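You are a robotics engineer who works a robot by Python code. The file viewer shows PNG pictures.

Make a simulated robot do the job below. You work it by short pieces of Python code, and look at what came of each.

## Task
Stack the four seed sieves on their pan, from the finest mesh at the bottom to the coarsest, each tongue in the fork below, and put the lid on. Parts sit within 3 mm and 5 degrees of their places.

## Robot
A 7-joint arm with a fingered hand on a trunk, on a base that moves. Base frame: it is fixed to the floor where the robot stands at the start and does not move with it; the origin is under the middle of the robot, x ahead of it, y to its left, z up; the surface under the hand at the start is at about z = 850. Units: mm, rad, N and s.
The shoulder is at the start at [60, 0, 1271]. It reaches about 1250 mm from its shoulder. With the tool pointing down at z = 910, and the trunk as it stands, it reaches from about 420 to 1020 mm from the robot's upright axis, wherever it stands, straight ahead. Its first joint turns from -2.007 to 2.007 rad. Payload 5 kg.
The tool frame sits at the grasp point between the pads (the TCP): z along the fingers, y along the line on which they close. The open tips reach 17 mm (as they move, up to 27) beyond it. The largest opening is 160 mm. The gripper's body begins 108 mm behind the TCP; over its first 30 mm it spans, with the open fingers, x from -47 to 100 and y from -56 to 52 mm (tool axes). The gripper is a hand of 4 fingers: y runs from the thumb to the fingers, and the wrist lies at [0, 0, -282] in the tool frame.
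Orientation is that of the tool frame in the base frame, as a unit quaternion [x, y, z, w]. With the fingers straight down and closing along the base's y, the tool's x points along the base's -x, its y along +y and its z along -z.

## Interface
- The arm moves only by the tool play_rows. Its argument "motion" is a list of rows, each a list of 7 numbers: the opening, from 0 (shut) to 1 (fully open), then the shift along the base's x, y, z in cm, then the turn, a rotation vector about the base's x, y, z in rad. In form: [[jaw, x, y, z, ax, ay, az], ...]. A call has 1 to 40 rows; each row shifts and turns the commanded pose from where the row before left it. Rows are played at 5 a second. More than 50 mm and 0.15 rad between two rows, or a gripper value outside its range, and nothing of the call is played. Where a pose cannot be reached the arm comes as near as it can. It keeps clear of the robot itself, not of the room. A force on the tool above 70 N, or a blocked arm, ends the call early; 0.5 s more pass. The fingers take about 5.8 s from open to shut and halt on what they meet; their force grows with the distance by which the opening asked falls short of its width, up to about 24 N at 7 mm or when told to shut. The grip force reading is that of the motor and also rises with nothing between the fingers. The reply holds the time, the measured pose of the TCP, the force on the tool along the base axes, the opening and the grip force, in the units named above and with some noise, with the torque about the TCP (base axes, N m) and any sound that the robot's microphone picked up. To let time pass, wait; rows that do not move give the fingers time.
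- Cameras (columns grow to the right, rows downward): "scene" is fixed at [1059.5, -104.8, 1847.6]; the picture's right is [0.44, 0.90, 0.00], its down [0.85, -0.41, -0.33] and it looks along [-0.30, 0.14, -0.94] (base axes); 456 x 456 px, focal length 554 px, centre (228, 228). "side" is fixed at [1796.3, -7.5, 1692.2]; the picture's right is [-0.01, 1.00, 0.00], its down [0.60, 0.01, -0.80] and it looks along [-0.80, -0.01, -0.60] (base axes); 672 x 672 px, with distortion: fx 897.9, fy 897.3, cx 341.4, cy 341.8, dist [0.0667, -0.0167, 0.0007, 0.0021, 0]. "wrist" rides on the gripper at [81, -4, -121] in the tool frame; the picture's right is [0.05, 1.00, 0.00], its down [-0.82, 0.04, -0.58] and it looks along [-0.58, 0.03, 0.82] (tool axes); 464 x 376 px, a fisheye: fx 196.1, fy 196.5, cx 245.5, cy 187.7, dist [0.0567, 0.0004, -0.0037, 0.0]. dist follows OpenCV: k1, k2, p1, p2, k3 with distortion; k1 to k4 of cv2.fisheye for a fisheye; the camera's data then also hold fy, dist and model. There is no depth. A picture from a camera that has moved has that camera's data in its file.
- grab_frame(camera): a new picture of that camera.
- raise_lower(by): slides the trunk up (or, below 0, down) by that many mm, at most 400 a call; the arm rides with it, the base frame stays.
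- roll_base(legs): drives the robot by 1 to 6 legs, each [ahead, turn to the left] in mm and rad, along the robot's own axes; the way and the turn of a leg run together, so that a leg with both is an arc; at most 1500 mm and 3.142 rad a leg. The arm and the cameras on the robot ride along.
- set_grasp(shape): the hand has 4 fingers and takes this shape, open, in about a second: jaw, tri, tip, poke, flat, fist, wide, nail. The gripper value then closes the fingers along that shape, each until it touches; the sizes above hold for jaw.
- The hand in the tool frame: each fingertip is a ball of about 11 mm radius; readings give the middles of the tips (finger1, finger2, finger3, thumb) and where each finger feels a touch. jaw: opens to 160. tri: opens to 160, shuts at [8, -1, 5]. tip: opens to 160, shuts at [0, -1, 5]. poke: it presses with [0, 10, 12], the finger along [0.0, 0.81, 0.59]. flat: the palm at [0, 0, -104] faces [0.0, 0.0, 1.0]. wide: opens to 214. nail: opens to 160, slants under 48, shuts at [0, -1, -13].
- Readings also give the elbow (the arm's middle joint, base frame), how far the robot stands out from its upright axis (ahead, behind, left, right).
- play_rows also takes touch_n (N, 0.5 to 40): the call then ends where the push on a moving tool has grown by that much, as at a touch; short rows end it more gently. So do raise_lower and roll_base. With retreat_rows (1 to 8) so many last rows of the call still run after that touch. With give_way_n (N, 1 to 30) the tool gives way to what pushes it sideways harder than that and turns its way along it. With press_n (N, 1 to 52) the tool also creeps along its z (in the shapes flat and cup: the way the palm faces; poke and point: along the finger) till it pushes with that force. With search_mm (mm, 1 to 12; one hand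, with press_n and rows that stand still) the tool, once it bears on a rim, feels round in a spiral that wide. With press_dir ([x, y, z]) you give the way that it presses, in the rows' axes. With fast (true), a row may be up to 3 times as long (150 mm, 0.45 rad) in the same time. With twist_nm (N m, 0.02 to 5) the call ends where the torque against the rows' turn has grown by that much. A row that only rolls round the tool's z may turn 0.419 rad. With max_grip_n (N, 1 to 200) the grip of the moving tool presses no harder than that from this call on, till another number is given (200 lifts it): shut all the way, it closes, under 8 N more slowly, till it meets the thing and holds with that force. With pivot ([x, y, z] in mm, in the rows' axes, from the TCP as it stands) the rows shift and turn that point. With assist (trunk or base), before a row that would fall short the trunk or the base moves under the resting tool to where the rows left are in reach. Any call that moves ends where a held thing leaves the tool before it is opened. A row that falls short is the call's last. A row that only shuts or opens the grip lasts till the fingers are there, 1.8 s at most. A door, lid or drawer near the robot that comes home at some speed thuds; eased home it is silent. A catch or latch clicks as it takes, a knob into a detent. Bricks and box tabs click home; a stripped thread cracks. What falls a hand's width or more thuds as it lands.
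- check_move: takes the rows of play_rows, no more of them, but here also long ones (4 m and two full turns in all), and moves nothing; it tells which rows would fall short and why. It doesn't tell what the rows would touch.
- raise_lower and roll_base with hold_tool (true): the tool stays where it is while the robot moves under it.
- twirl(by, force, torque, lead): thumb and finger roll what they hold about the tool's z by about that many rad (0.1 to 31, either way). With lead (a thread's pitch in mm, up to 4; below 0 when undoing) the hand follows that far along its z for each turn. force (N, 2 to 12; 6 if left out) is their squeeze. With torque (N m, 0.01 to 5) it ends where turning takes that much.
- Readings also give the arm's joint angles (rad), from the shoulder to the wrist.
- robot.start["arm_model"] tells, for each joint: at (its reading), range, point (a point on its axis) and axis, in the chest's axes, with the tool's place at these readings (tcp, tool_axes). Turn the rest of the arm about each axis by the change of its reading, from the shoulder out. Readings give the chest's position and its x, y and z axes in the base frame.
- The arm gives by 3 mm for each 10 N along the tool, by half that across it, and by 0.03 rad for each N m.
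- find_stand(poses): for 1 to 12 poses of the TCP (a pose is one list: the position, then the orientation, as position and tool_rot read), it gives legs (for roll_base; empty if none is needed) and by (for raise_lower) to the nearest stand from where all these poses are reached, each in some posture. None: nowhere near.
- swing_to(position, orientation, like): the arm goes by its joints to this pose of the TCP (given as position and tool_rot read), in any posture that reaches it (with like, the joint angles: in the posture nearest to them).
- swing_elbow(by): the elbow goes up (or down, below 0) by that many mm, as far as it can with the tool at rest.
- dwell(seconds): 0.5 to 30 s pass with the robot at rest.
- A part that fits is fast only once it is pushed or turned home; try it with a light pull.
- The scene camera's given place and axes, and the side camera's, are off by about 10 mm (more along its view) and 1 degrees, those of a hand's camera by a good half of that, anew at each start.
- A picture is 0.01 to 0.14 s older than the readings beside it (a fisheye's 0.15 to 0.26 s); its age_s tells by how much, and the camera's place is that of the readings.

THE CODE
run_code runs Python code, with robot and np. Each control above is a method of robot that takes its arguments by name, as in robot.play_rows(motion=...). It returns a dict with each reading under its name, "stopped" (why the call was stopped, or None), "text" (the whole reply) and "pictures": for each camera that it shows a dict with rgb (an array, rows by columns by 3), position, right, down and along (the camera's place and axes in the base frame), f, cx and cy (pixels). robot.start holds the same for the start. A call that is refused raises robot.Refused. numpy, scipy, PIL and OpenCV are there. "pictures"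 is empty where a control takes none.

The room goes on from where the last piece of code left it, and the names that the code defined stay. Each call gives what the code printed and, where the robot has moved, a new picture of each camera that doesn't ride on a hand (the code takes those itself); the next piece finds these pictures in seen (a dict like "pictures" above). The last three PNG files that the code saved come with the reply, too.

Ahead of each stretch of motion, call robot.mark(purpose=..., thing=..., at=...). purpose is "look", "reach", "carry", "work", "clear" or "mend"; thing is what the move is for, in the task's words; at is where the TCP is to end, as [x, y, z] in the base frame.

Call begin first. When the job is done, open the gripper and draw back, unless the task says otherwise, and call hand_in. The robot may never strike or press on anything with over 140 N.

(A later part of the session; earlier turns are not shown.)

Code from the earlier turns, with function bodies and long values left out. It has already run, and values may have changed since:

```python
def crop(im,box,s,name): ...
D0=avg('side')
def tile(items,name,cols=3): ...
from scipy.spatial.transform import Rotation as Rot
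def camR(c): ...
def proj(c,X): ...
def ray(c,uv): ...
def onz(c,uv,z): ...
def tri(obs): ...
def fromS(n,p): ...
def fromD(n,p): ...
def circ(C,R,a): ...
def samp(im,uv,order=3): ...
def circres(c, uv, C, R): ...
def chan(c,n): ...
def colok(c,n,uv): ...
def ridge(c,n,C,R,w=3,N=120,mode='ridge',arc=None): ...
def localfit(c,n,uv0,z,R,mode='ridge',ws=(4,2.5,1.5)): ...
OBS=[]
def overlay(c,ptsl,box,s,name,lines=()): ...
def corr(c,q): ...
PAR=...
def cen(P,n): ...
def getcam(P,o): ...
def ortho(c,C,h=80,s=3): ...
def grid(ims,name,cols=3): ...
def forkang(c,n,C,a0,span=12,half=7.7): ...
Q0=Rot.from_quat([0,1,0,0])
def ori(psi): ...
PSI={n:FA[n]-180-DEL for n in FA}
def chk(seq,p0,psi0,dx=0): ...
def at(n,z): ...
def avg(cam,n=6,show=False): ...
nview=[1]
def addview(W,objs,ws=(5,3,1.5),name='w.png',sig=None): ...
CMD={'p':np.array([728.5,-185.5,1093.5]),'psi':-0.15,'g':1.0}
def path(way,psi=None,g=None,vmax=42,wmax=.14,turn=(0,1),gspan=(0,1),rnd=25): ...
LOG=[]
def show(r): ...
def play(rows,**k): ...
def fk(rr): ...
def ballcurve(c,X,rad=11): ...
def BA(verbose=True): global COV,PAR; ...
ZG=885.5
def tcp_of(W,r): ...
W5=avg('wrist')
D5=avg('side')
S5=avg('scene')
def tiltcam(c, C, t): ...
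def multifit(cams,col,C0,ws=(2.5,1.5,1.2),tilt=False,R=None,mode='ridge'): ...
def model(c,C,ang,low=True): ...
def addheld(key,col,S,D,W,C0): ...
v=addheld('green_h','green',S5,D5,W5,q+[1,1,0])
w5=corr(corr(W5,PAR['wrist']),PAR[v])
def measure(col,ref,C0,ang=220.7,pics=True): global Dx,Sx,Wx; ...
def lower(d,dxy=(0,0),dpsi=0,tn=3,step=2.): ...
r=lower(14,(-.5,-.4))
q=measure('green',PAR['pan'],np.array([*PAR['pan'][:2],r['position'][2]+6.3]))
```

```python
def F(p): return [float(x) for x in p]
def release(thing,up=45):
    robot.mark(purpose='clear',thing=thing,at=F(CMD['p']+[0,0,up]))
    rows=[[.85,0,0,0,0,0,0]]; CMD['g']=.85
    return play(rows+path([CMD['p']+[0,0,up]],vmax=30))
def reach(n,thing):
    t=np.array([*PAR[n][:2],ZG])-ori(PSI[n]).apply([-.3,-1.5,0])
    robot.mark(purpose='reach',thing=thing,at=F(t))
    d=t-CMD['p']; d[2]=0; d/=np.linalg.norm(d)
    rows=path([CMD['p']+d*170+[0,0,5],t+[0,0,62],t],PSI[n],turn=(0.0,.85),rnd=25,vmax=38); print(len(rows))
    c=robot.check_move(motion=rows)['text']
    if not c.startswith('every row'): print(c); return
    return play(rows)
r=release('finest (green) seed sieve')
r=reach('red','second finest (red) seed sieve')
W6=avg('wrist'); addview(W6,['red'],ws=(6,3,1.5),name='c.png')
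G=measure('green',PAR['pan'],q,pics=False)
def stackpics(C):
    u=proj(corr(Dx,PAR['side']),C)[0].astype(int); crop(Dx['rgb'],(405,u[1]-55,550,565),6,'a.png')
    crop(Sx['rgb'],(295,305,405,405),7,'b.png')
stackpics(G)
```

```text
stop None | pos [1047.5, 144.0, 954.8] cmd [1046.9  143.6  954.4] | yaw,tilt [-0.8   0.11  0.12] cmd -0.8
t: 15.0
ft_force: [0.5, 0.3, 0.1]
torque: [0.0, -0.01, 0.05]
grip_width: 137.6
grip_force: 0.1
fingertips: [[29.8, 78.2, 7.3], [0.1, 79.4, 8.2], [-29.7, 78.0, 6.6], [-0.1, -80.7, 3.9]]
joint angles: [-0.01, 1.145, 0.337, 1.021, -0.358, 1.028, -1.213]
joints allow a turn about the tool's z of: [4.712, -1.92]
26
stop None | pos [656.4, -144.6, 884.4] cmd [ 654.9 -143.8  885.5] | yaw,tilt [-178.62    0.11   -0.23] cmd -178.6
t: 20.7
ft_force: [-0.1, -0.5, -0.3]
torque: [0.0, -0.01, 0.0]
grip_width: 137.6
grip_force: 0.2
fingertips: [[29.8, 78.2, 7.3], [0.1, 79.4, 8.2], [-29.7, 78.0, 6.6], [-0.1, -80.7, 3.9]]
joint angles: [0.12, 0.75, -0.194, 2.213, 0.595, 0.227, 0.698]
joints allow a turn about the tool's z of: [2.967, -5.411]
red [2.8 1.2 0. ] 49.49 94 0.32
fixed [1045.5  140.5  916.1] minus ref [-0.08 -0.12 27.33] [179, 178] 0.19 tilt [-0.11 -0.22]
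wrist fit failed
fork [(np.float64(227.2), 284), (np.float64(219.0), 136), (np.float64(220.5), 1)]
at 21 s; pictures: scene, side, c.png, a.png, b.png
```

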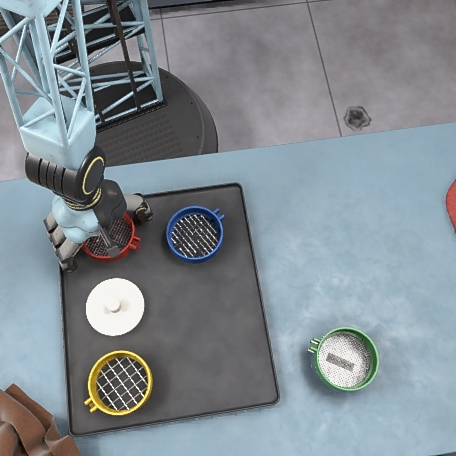

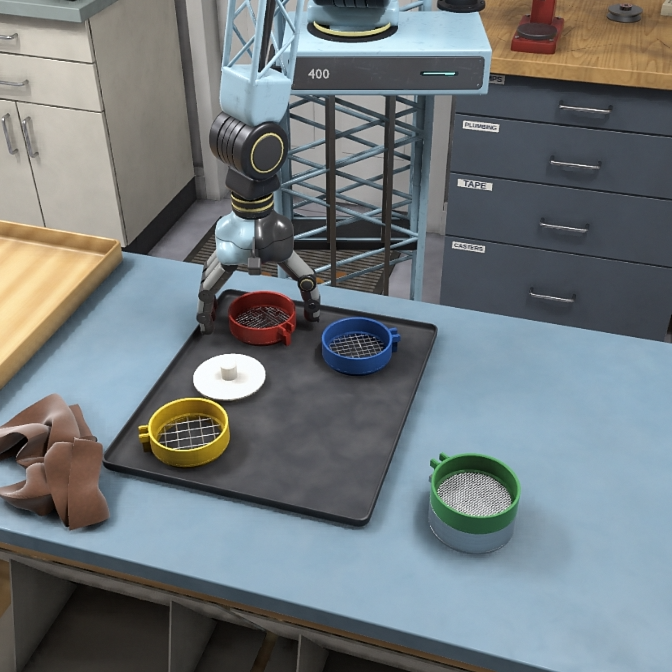

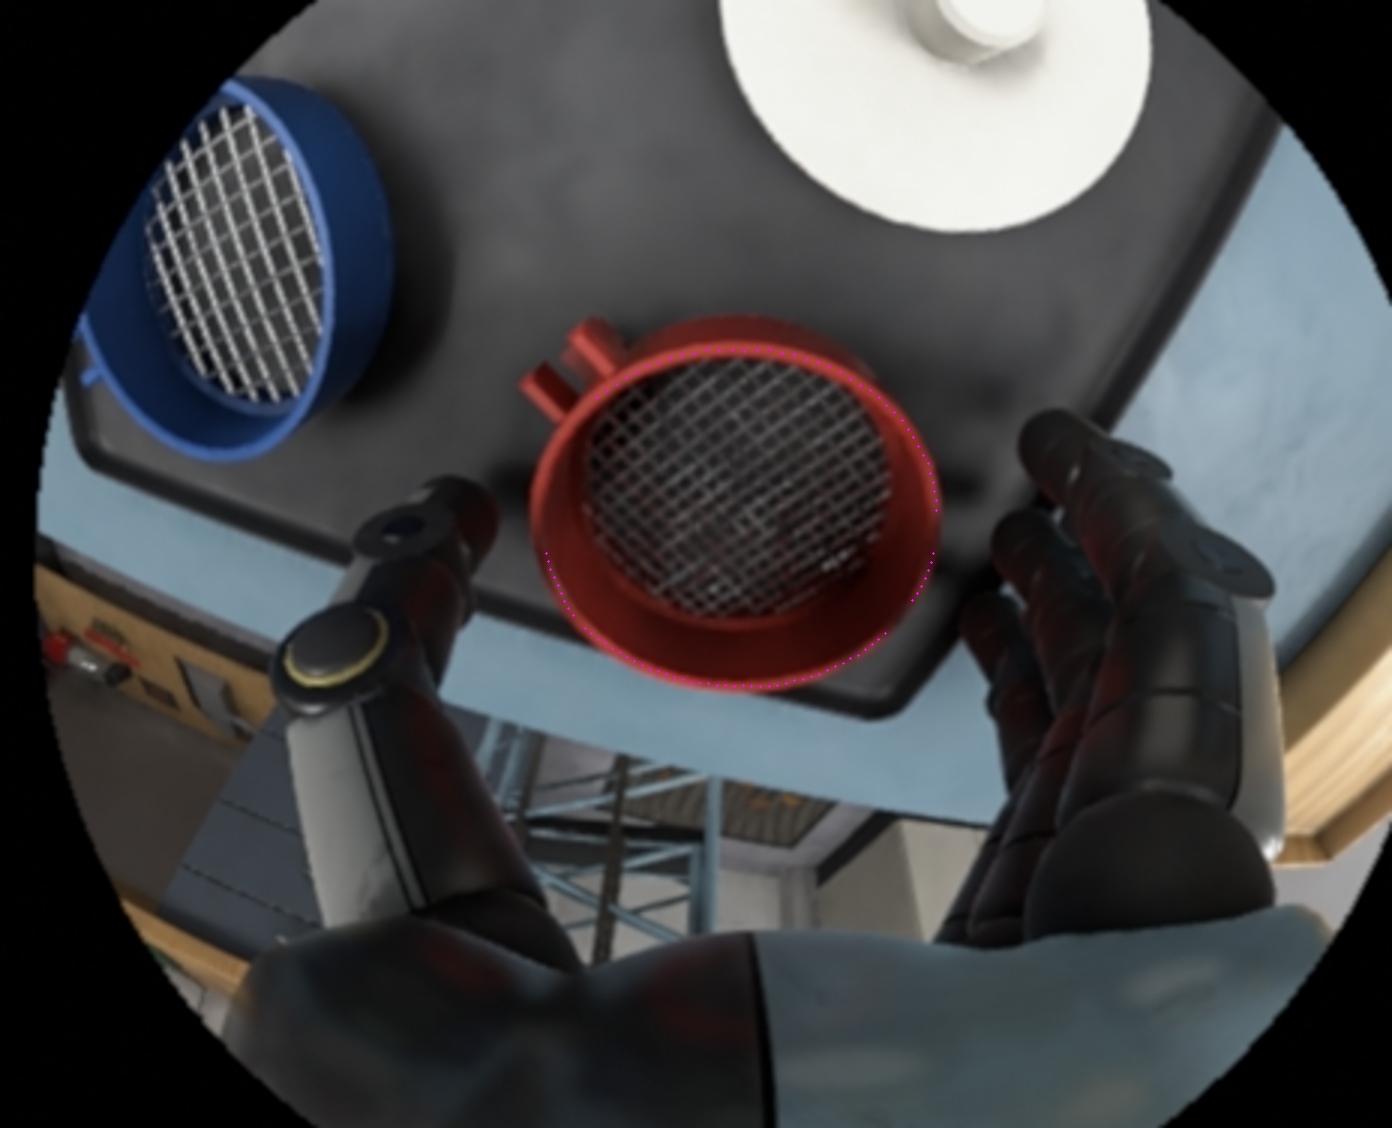

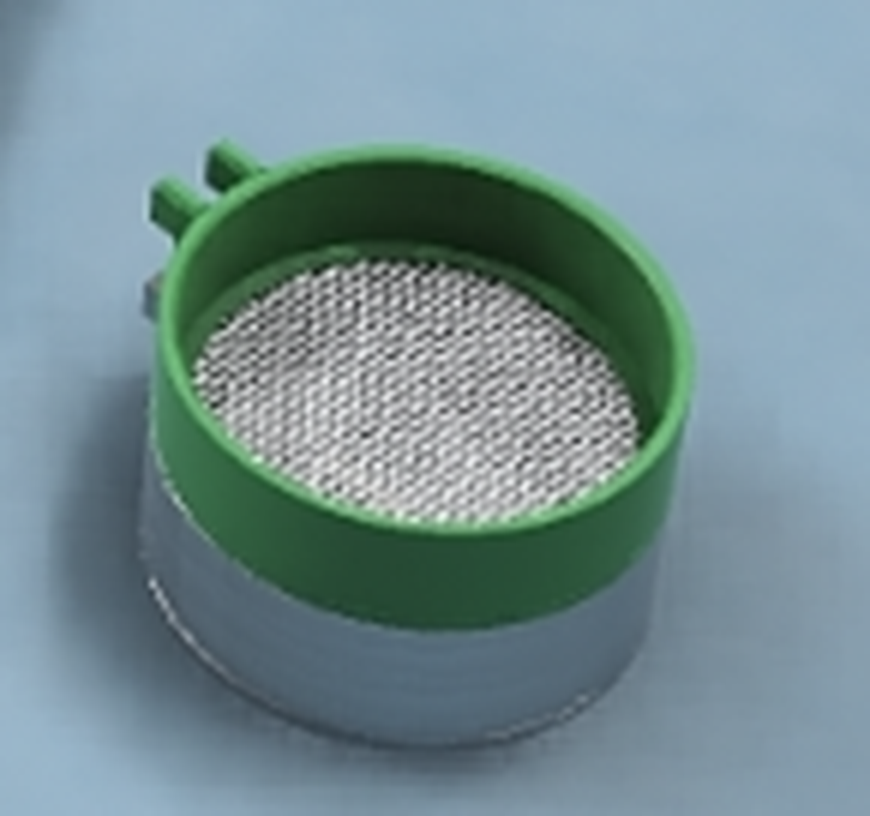

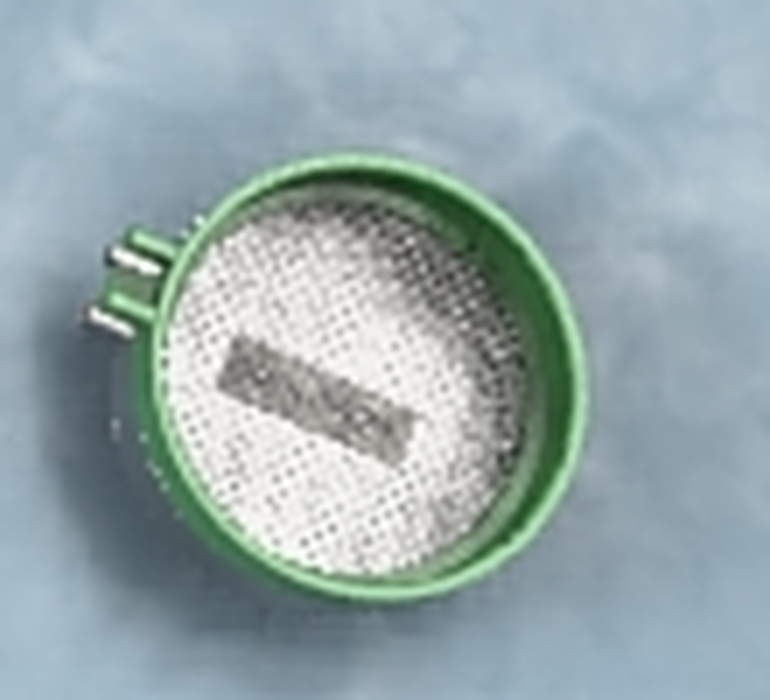

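```python
XY=np.array([1046.7,143.4]); PS=-0.9
def grip_carry(thing,top):
    r=play([[.35,0,0,0,0,0,0]],max_grip_n=16)
    ok=r['grip_force']>10 and 84<r['grip_width']<96 and sum(t is not None for t in r.get('touch',[]))>=3
    if not ok: print('grip doubtful'); return None
    zh=top[2]+40.5-6.3; t=np.array([*XY,zh])
    robot.mark(purpose='carry',thing=thing,at=F(t-[0,0,13]))
    d=t-CMD['p']; d[2]=0; d/=np.linalg.norm(d)
    rows=path([CMD['p']+[0,0,68],t-d*135+[0,0,24],t+[0,0,24],t],PS,turn=(.1,.9),rnd=20,vmax=35); print(len(rows))
    c=robot.check_move(motion=rows)['text']
    if not c.startswith('every row'): print(c); return
    return play(rows)
r=grip_carry('second finest (red) seed sieve',G)
if r: q=measure('red',G,G+[0,0,40.5])
```

```text
stop None | pos [656.3, -144.8, 884.7] cmd [ 654.9 -143.8  885.5] | yaw,tilt [-178.62    0.11   -0.23] cmd -178.6
t: 22.8
ft_force: [1.0, 0.3, 0.0]
mean force: [-0.11, -0.02, 0.16]
torque: [-0.01, 0.01, 0.03]
grip_width: 88.5
grip_force: 15.7
fingertips: [[30.0, 48.6, 5.6], [-0.3, 57.5, 5.8], [-30.1, 50.2, 6.0], [0.7, -63.2, 4.5]]
touch: [[26.2, 41.9, 5.8], [-0.6, 49.1, 6.4], [-25.8, 43.5, 6.0], [-1.5, -54.5, 2.1]]
joint angles: [0.122, 0.749, -0.192, 2.213, 0.595, 0.225, 0.696]
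joints allow a turn about the tool's z of: [2.967, -5.411]
27
stop None | pos [1047.0, 141.3, 952.0] cmd [1046.7  143.4  950.3] | yaw,tilt [-0.92 -0.23  0.11] cmd -0.9
t: 28.6
ft_force: [0.3, 0.0, 4.4]
torque: [-0.2, 0.09, -0.04]
grip_width: 88.4
grip_force: 15.9
fingertips: [[30.0, 48.6, 5.6], [-0.3, 57.5, 5.8], [-30.1, 50.2, 6.0], [0.7, -63.2, 4.5]]
touch: [[26.0, 42.0, 6.1], [0.2, 48.9, 5.9], [-26.1, 43.2, 5.5], [-0.7, -52.7, 4.5]]
joint angles: [0.0, 1.152, 0.354, 1.025, -0.379, 1.023, -1.204]
joints allow a turn about the tool's z of: [4.712, -2.094]
fixed [1047.1  137.2  951.1] minus ref [ 1.55 -3.31 34.96] [86, 150] 0.27 tilt [-1.58  0.48]
wrist [1049.5  137.1  946.6] tilt [-0.05  0.34]
fork [(np.float64(223.0), 256), (np.float64(219.1), 195), (np.float64(224.6), 272)]
at 29 s; pictures: scene, side, a.png, b.png, w.png
```

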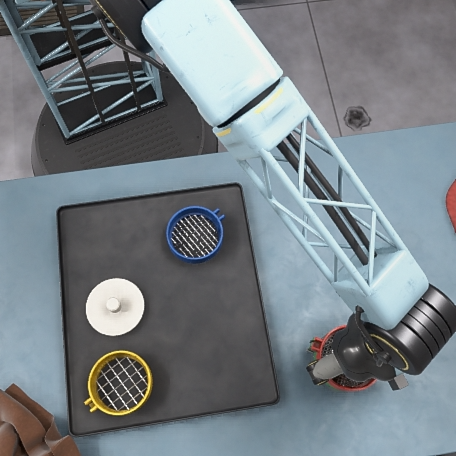

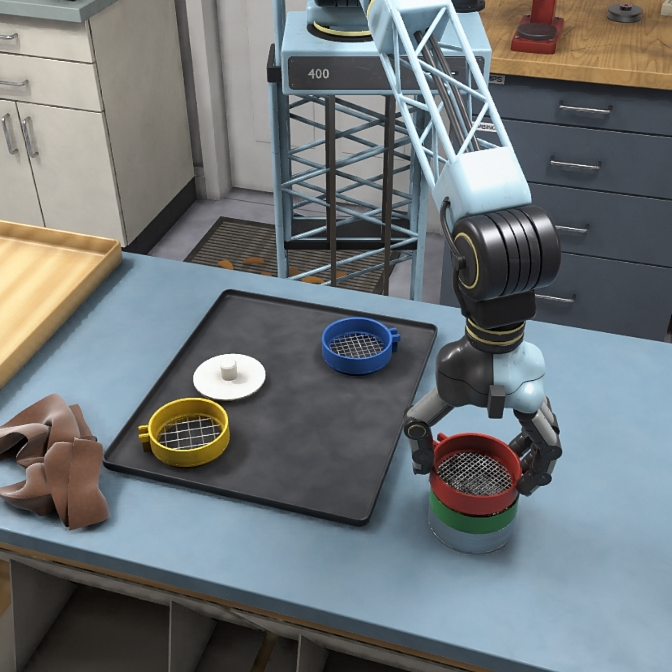

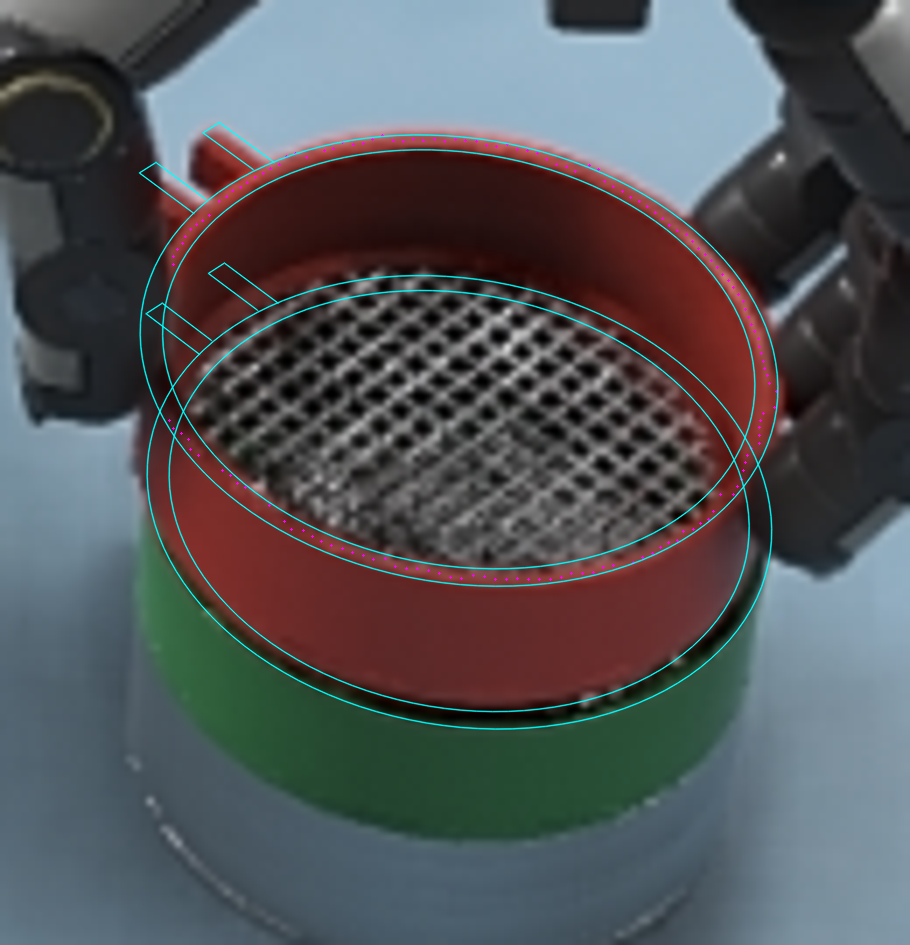

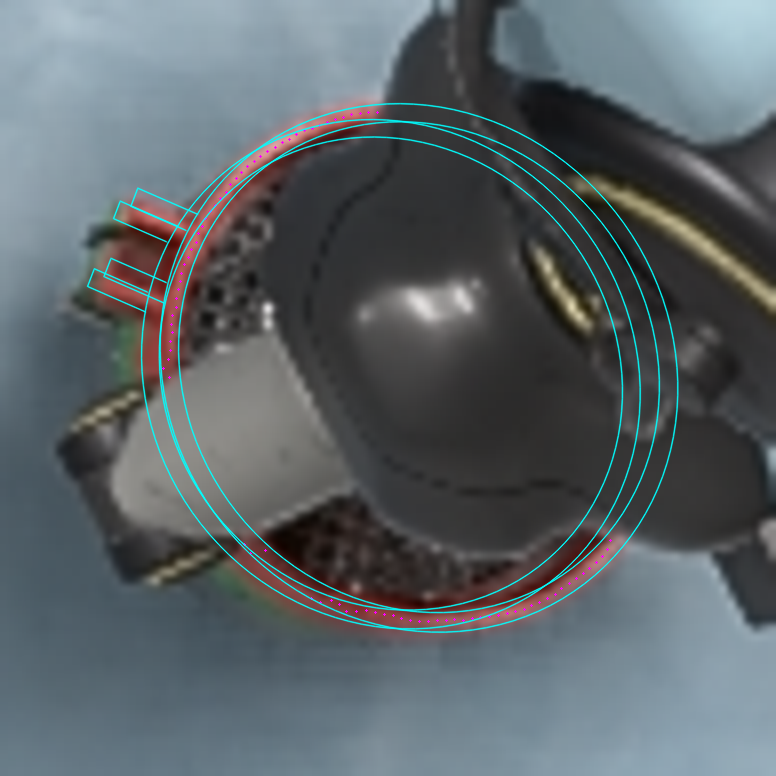

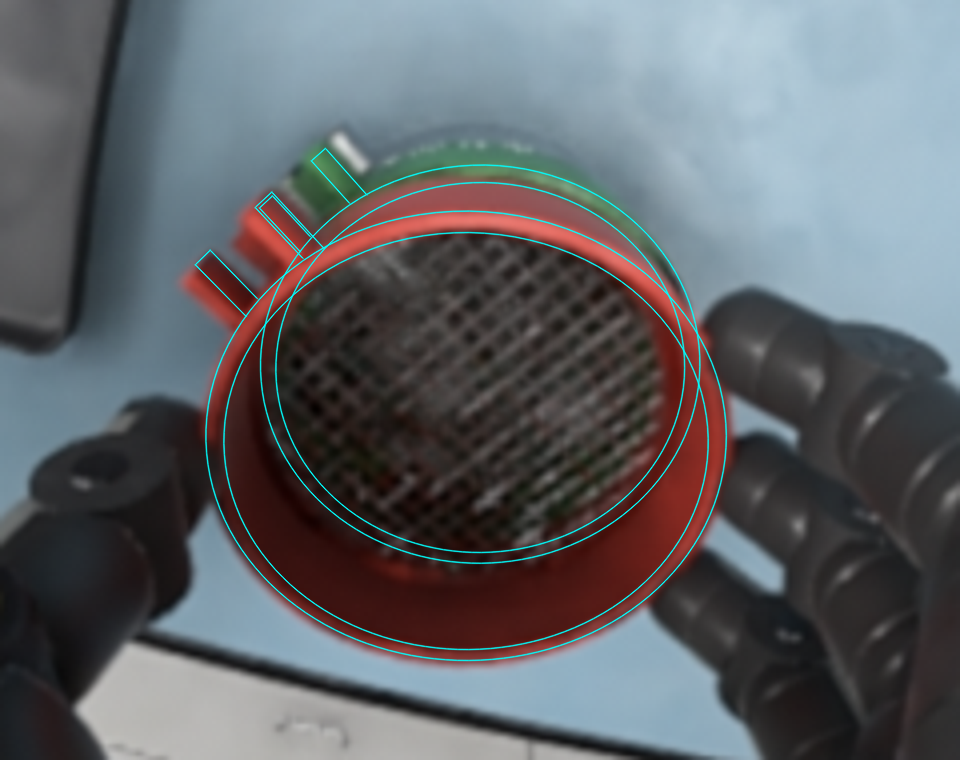

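```python
def meshang(c,C,pitch,a0,off=(-18,0),h=20):
    g=np.arange(-h,h,.6); X=C+[off[0],off[1],-28]+np.stack([g[:,None]+0*g,g+0*g[:,None],0*g[:,None]*g],-1).reshape(-1,3)
    v=samp(c['fl'].mean(2),proj(c,X),1); v-=v.mean(); out=[]
    for da in (0,90):
        bb=(0,0,0)
        for d in np.arange(-8,8.1,.2):
            a=np.radians(a0+da+d); s=(X-C)@np.array([np.cos(a),np.sin(a),0]); ps=pitch*np.linspace(.95,1.05,9)
            m=np.abs(np.exp(2j*np.pi*s[None]/ps[:,None])@v)/len(v)
            if m.max()>bb[0]: bb=(m.max(),ps[m.argmax()],a0+d)
        out.append(np.round(bb,2).tolist())
    return out
d=corr(Dx,PAR['side']); w=corr(Wx,PAR['wrist'])
print('red start',meshang(corr(D0,PAR['side']),cen(PAR,'red'),5.22,43.4))
print('red now',meshang(d,q,5.22,221),meshang(w,q+[2,0,-2],5.22,221,off=(0,0)))
# has the stack moved? lower edge of the pan in the side picture, start against now
for c in (corr(D0,PAR['side']),d):
    c=dict(c); C=PAR['pan']-[0,0,32]
    p=ridge(c,'pan',C,52,2.5,N=60,mode='rise',arc=(-1.2,.6)); print(len(p),np.round(np.median(circres(c,p,C,52)),2))
A=np.hstack([D0['rgb'][490:565,420:530],Dx['rgb'][490:565,420:530]]); crop(A,(0,0,220,75),6,'a.png')
crop(Wx['rgb'],(130,60,370,250),5,'w.png')
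print(LOG[-1][1]['text'])
```

```text
red start [[4.52, 5.15, 43.6], [4.44, 5.22, 43.6]]
red now [[16.18, 5.29, 223.8], [9.05, 5.22, 222.8]] [[4.84, 5.22, 223.6], [1.08, 5.42, 225.6]]
57 -1.8
57 -1.8
t: 28.6
position: [1047.0, 141.3, 952.0]
tool_rot: [0.008, 1.0, 0.001, 0.002]
ft_force: [0.3, 0.0, 4.4]
torque: [-0.2, 0.09, -0.04]
grip_width: 88.4
grip_force: 15.9
shape: jaw
fingertips: [[30.0, 48.6, 5.6], [-0.3, 57.5, 5.8], [-30.1, 50.2, 6.0], [0.7, -63.2, 4.5]]
touch: [[26.0, 42.0, 6.1], [0.2, 48.9, 5.9], [-26.1, 43.2, 5.5], [-0.7, -52.7, 4.5]]
joint angles: [0.0, 1.152, 0.354, 1.025, -0.379, 1.023, -1.204]
elbow: [651.5, 11.9, 1438.0]
joints allow a turn about the tool's z of: [4.712, -2.094]
trunk travel left (down, up): [-626.0, 364.0]
robot x, y, heading: [117.7, -3.7, -0.003]
stands out: [989.0, 310.0, 350.0, 350.0]
chest position: [118.9, 0.7, 1272.0]
chest axes: [[1.0, -0.0021, 0.0002], [0.0021, 1.0, -0.0002], [-0.0002, 0.0002, 1.0]]
at 29 s; pictures: a.png, w.png
```

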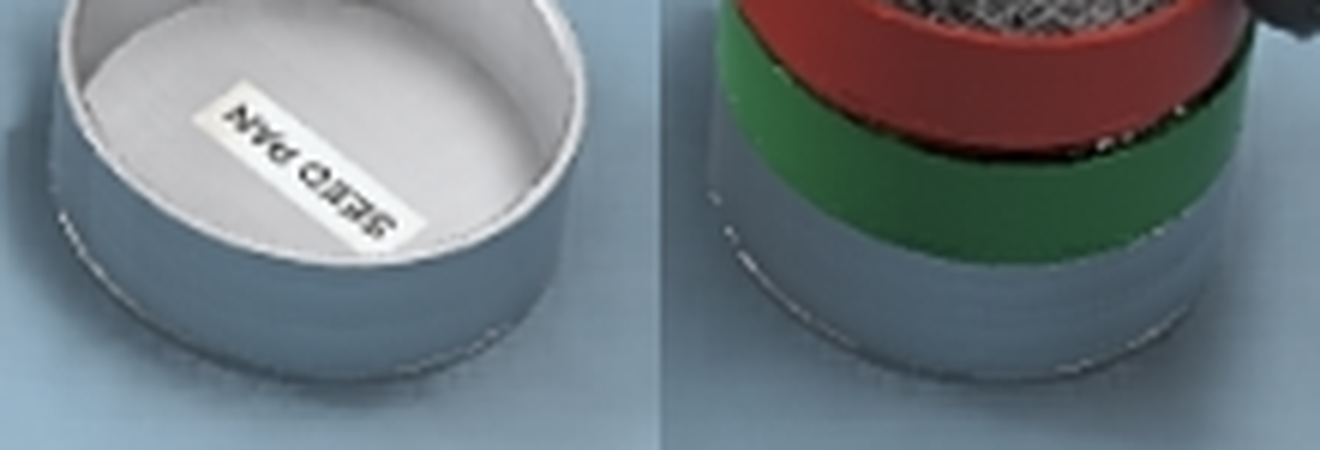

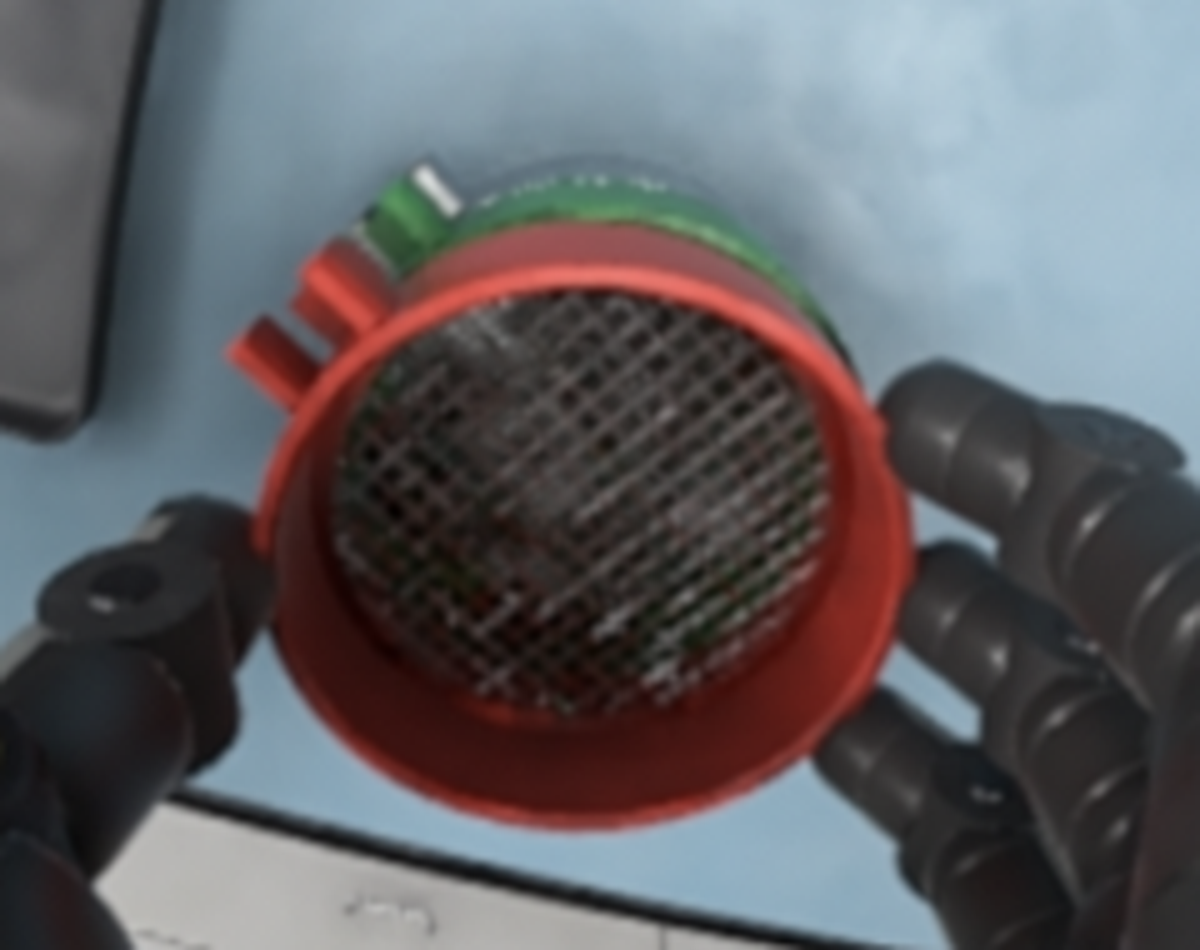

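```python
robot.mark(purpose='mend',thing='second finest (red) seed sieve',at=F(CMD['p']+[-1.4,3.3,3.6]))
g=CMD['g']
r=play([[g,0,0,.3,0,0,0],[g,-.07,.165,.06,0,0,float(np.radians(-1.4))],[g,-.07,.165,0,0,0,float(np.radians(-1.4))]])
q=measure('red',G,q+[-1.4,3.3,2.2])
print(meshang(corr(Dx,PAR['side']),q,5.22,221))
```

```text
stop None | pos [1046.0, 144.8, 952.1] cmd [1045.3  146.7  953.9] | yaw,tilt [-3.78  0.   -0.  ] cmd -3.7
t: 29.5
ft_force: [0.4, 0.1, -0.6]
torque: [0.01, 0.02, 0.0]
grip_width: 88.4
grip_force: 16.2
fingertips: [[30.0, 48.6, 5.6], [-0.3, 57.5, 5.8], [-30.1, 50.2, 6.0], [0.7, -63.2, 4.5]]
touch: [[26.2, 41.7, 6.2], [-0.8, 49.5, 6.7], [-26.3, 43.1, 6.1], [0.6, -53.4, 3.1]]
joint angles: [-0.01, 1.147, 0.342, 1.026, -0.368, 1.023, -1.152]
joints allow a turn about the tool's z of: [4.712, -2.094]
fixed [1045.7  141.8  952.3] minus ref [ 0.17  1.28 36.17] [81, 160] 0.3 tilt [-1.68  0.19]
wrist [1048.   141.8  949.2] tilt [-0.29 -0.01]
fork [(np.float64(220.0), 210), (np.float64(216.8), 169), (np.float64(221.2), 276)]
[[18.56, 5.29, 220.8], [9.83, 5.15, 220.2]]
at 30 s; pictures: scene, side, a.png, b.png, w.png
```

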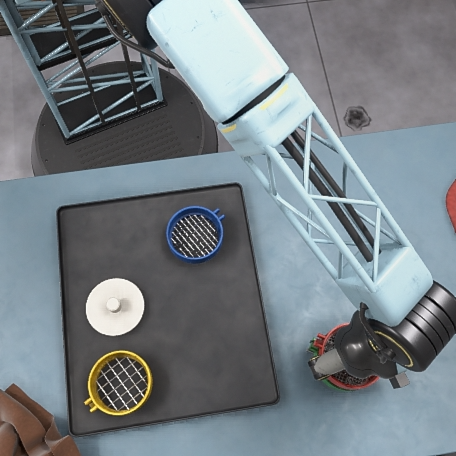

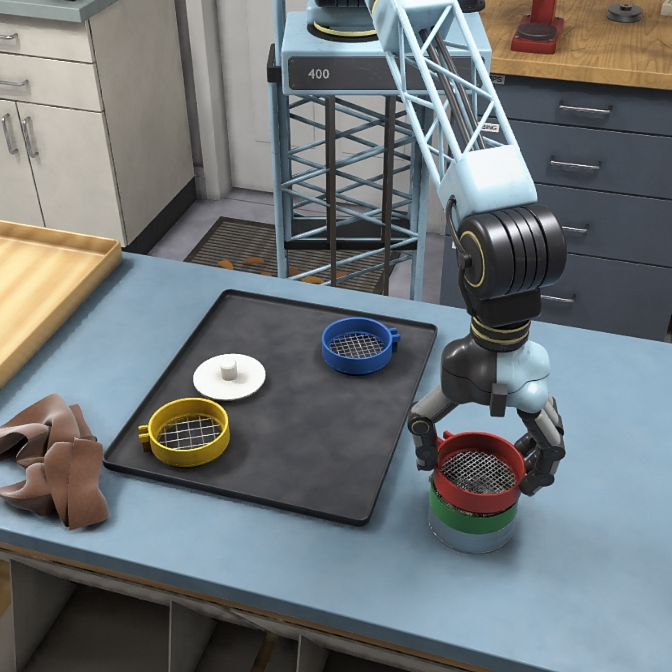

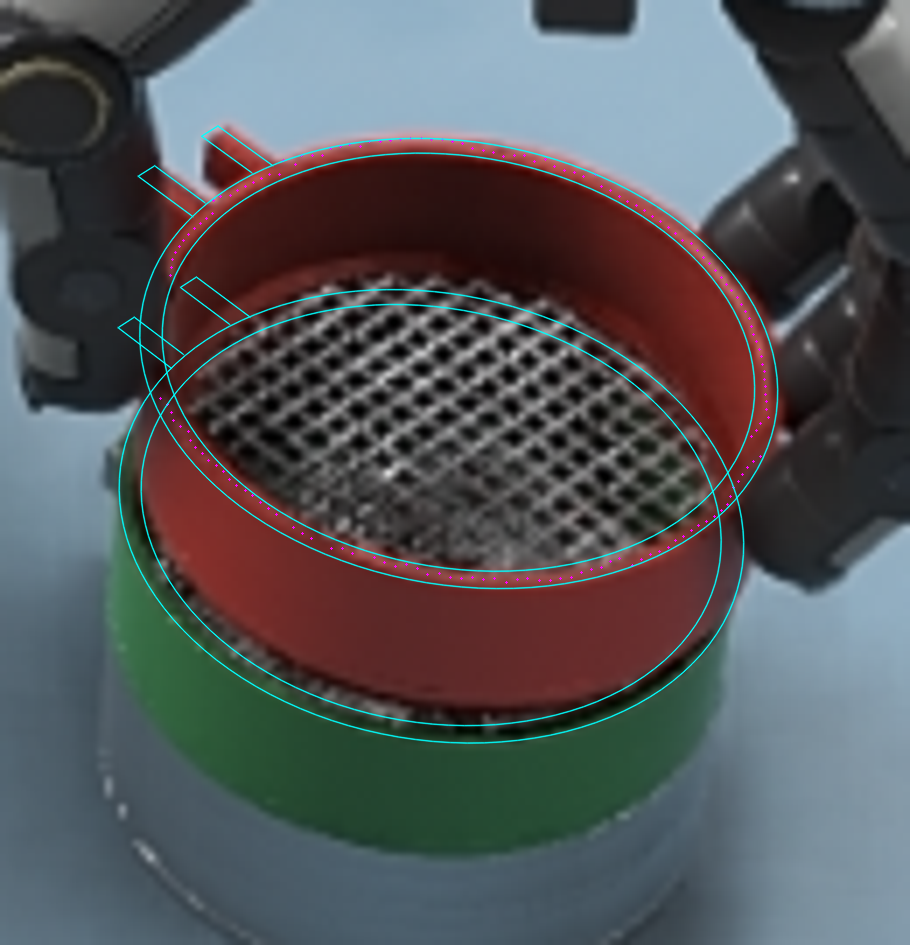

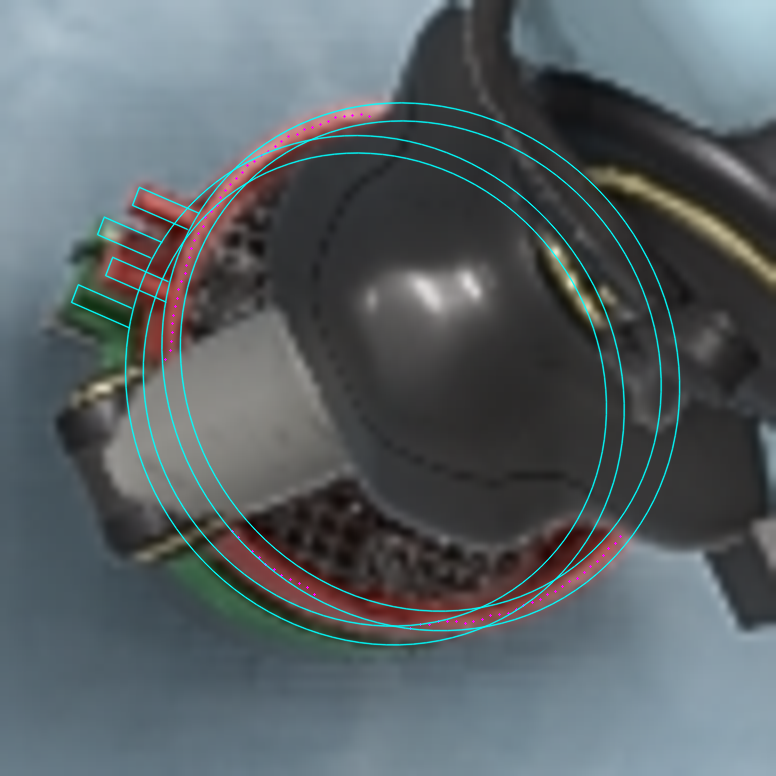

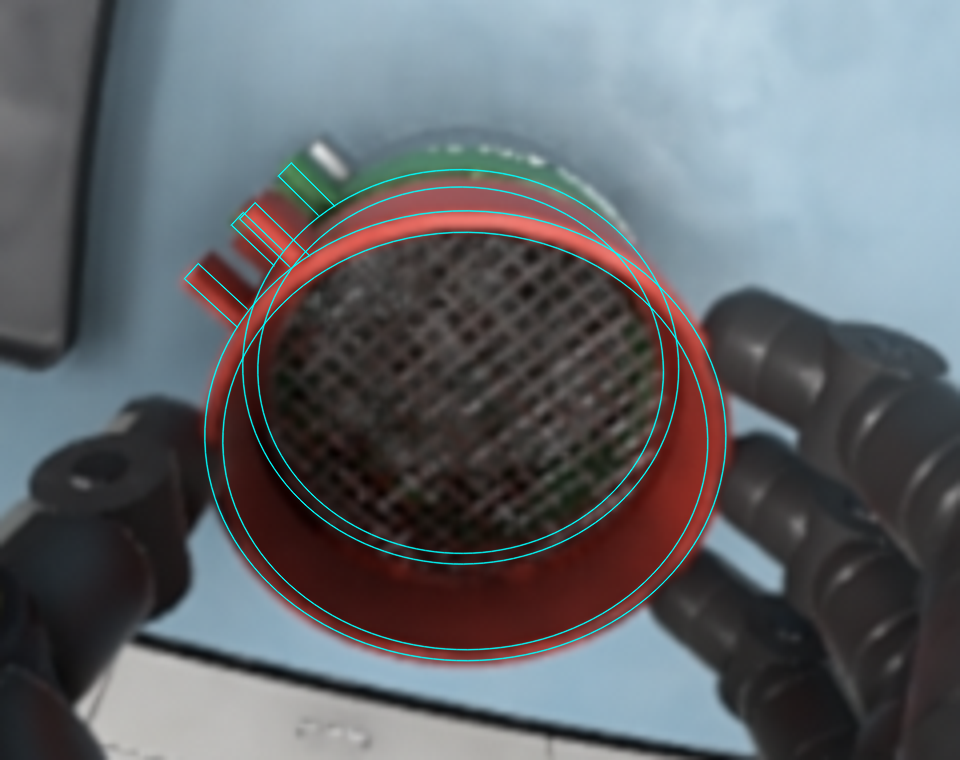

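```python
robot.mark(purpose='carry',thing='second finest (red) seed sieve',at=F(CMD['p']+[0,-.7,-9]))
r=lower(13,(-.1,-.7),tn=4)
q=measure('red',G,G+[0,0,28])
```

```text
stop stopped in row 7: the force on the tool changed by as much as was asked; the commanded pose now lies on the row's line, as far along as the tool got | pos [1045.6, 145.5, 945.1] cmd [1045.2  146.   940.9] | yaw,tilt [-3.78 -0.    0.11] cmd -3.7
t: 31.4
ft_force: [-0.6, 0.2, 0.8]
torque: [0.13, 0.0, 0.02]
grip_width: 88.9
grip_force: 15.9
fingertips: [[30.0, 48.6, 5.6], [-0.3, 57.5, 5.8], [-30.1, 50.2, 6.0], [0.7, -63.2, 4.5]]
touch: [[26.5, 41.8, 6.2], [-0.2, 49.1, 6.9], [-26.5, 42.7, 5.6], [-0.1, -54.5, 3.8]]
joint angles: [-0.009, 1.155, 0.342, 1.025, -0.368, 1.014, -1.155]
joints allow a turn about the tool's z of: [4.712, -2.094]
stopped in row 7: the force on the tool changed by as much as was asked; the commanded pose now lies on the row's line, as far along as the tool got
fixed [1045.9  140.7  945. ] minus ref [ 0.4   0.17 28.92] [77, 161] 0.28 tilt [-0.8   0.02]
wrist [1047.5  141.3  940.9] tilt [-0.38  0.04]
fork [(np.float64(220.3), 248), (np.float64(217.2), 167), (np.float64(221.4), 292)]
at 31 s; pictures: scene, side, a.png, b.png, w.png
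```

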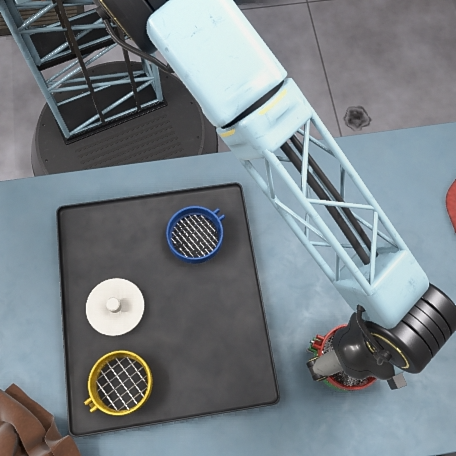

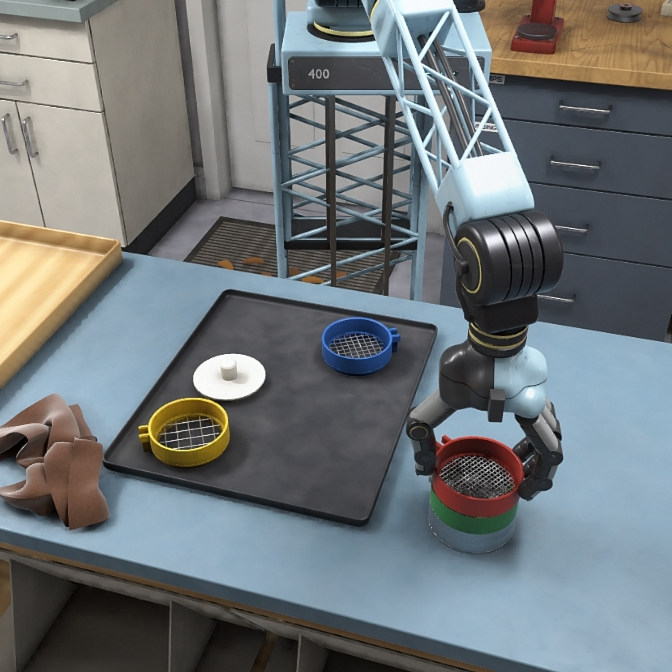

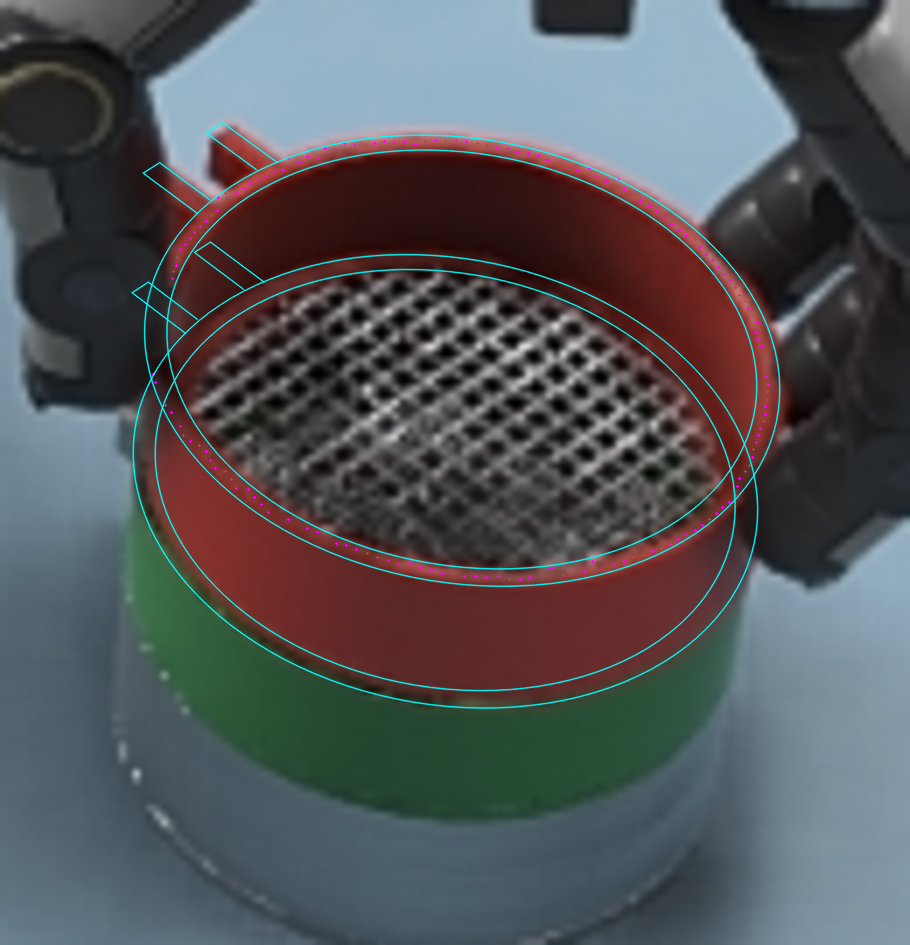

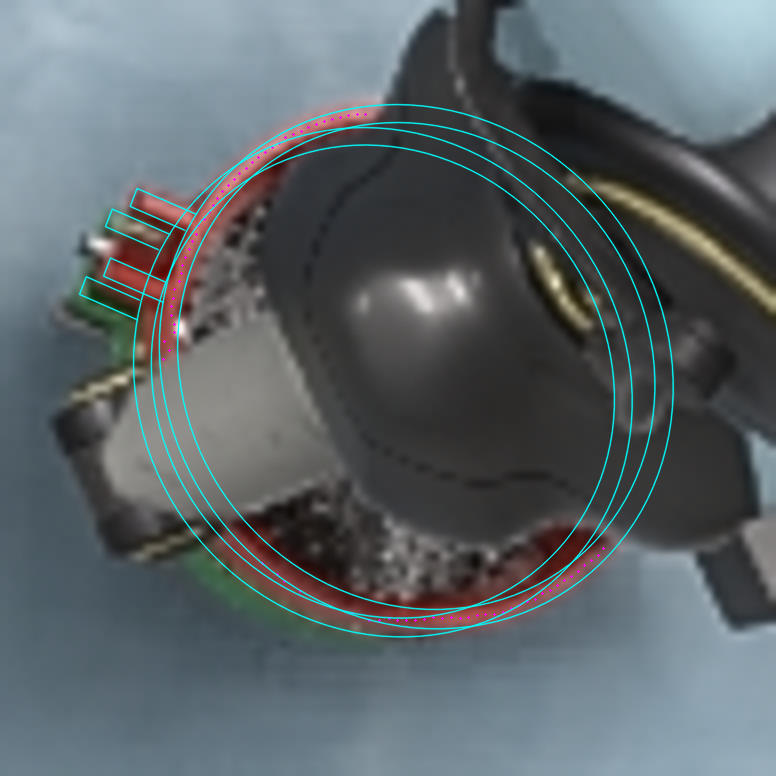

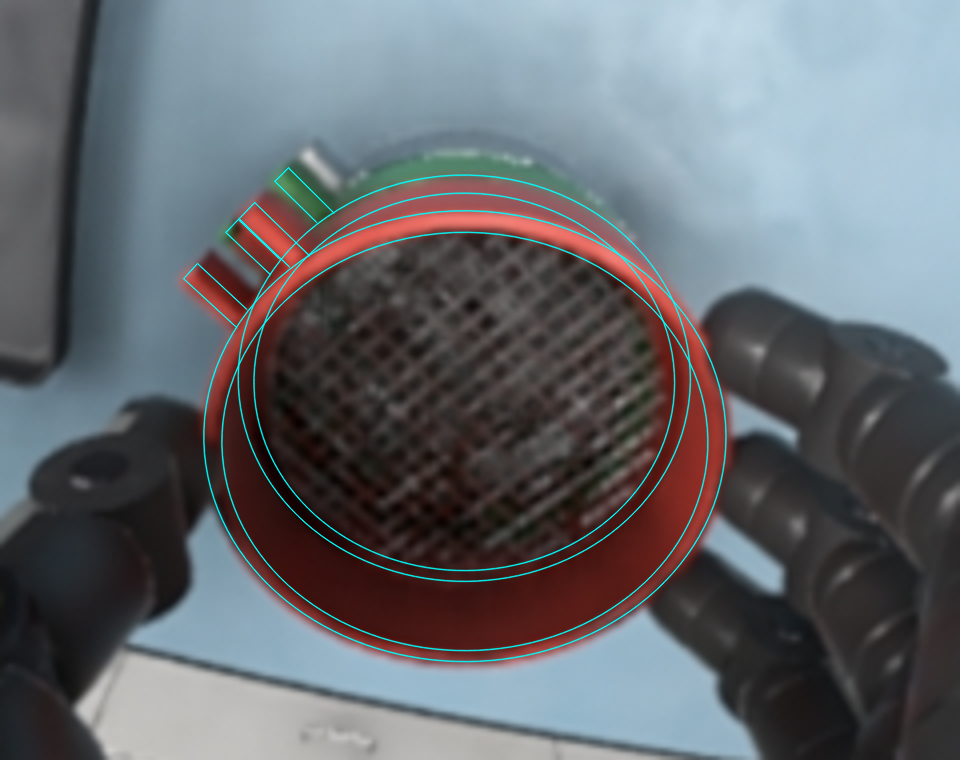

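```python
ZG=884.
def release(thing,up=45,g=.8):
    robot.mark(purpose='clear',thing=thing,at=F(CMD['p']+[0,0,up]))
    rows=[[g,0,0,0,0,0,0]]; CMD['g']=g
    return play(rows+path([CMD['p']+[0,0,up]],vmax=30))
r=release('second finest (red) seed sieve',40)
r=reach('blue','second coarsest (blue) seed sieve')
RD=measure('red',G,q-[0,0,1],pics=False); print(meshang(corr(Dx,PAR['side']),RD,5.22,221))
stackpics(RD)
def inhand(col,r,W=None):
    W=W or avg('wrist',4); w=corr(W,PAR['wrist']); R=Rot.from_quat(r['tool_rot']); t=tcp_of(W,r)
    qw,p,e=multifit([w],col,t+R.apply([0,-2,-6]),ws=(7,4,2,1.5)); qt=multifit([w],col,qw,tilt=True)[0]
    yaw=(R*Q0.inv()).as_euler('zyx',degrees=True)[0]
    print('in hand',np.round(R.inv().apply(qw-t),1),'tilt',np.round(np.degrees(qt[3:]),1),'fork',round(forkang(w,col,qw,yaw+222)[0]-yaw,1),len(p[0]),round(e,2))
    overlay(W,p,(100,50,400,280),3,'w.png')
inhand('blue',r,Wx)
```

```text
stop None | pos [1046.0, 144.3, 984.3] cmd [1045.2  146.   985.1] | yaw,tilt [-3.78  0.   -0.  ] cmd -3.7
t: 34.0
ft_force: [-0.4, -0.8, 0.4]
torque: [0.02, -0.02, -0.03]
grip_width: 128.7
grip_force: 0.1
fingertips: [[29.5, 73.8, 7.5], [0.5, 75.2, 6.5], [-30.4, 74.7, 6.9], [0.4, -77.1, 4.5]]
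joint angles: [-0.005, 1.107, 0.347, 1.033, -0.36, 1.054, -1.157]
joints allow a turn about the tool's z of: [4.712, -2.094]
18
stop None | pos [728.4, 2.2, 884.6] cmd [727.5   3.9 884. ] | yaw,tilt [-117.9     0.35   -0.08] cmd -117.9
t: 38.1
ft_force: [0.3, 0.2, 0.2]
torque: [-0.02, -0.01, 0.0]
grip_width: 128.7
grip_force: 0.0
fingertips: [[29.5, 73.8, 7.5], [0.5, 75.2, 6.5], [-30.4, 74.7, 6.9], [0.4, -77.1, 4.5]]
joint angles: [-0.073, 0.78, -0.079, 2.084, 0.19, 0.288, 0.321]
joints allow a turn about the tool's z of: [3.491, -4.538]
fixed [1045.9  140.8  944.2] minus ref [ 0.42  0.32 28.06] [179, 174] 0.1 tilt [-0.15 -0.29]
wrist fit failed
fork [(np.float64(220.7), 373), (np.float64(220.3), 174), (np.float64(222.8), 0)]
[[23.79, 5.22, 221.2], [12.52, 5.22, 220.8]]
in hand [ 2.1 -2.4 -7.3] tilt [ 0.3 -0.3] fork 222.1 176 0.2
at 38 s; pictures: scene, side, a.png, b.png, w.png
```

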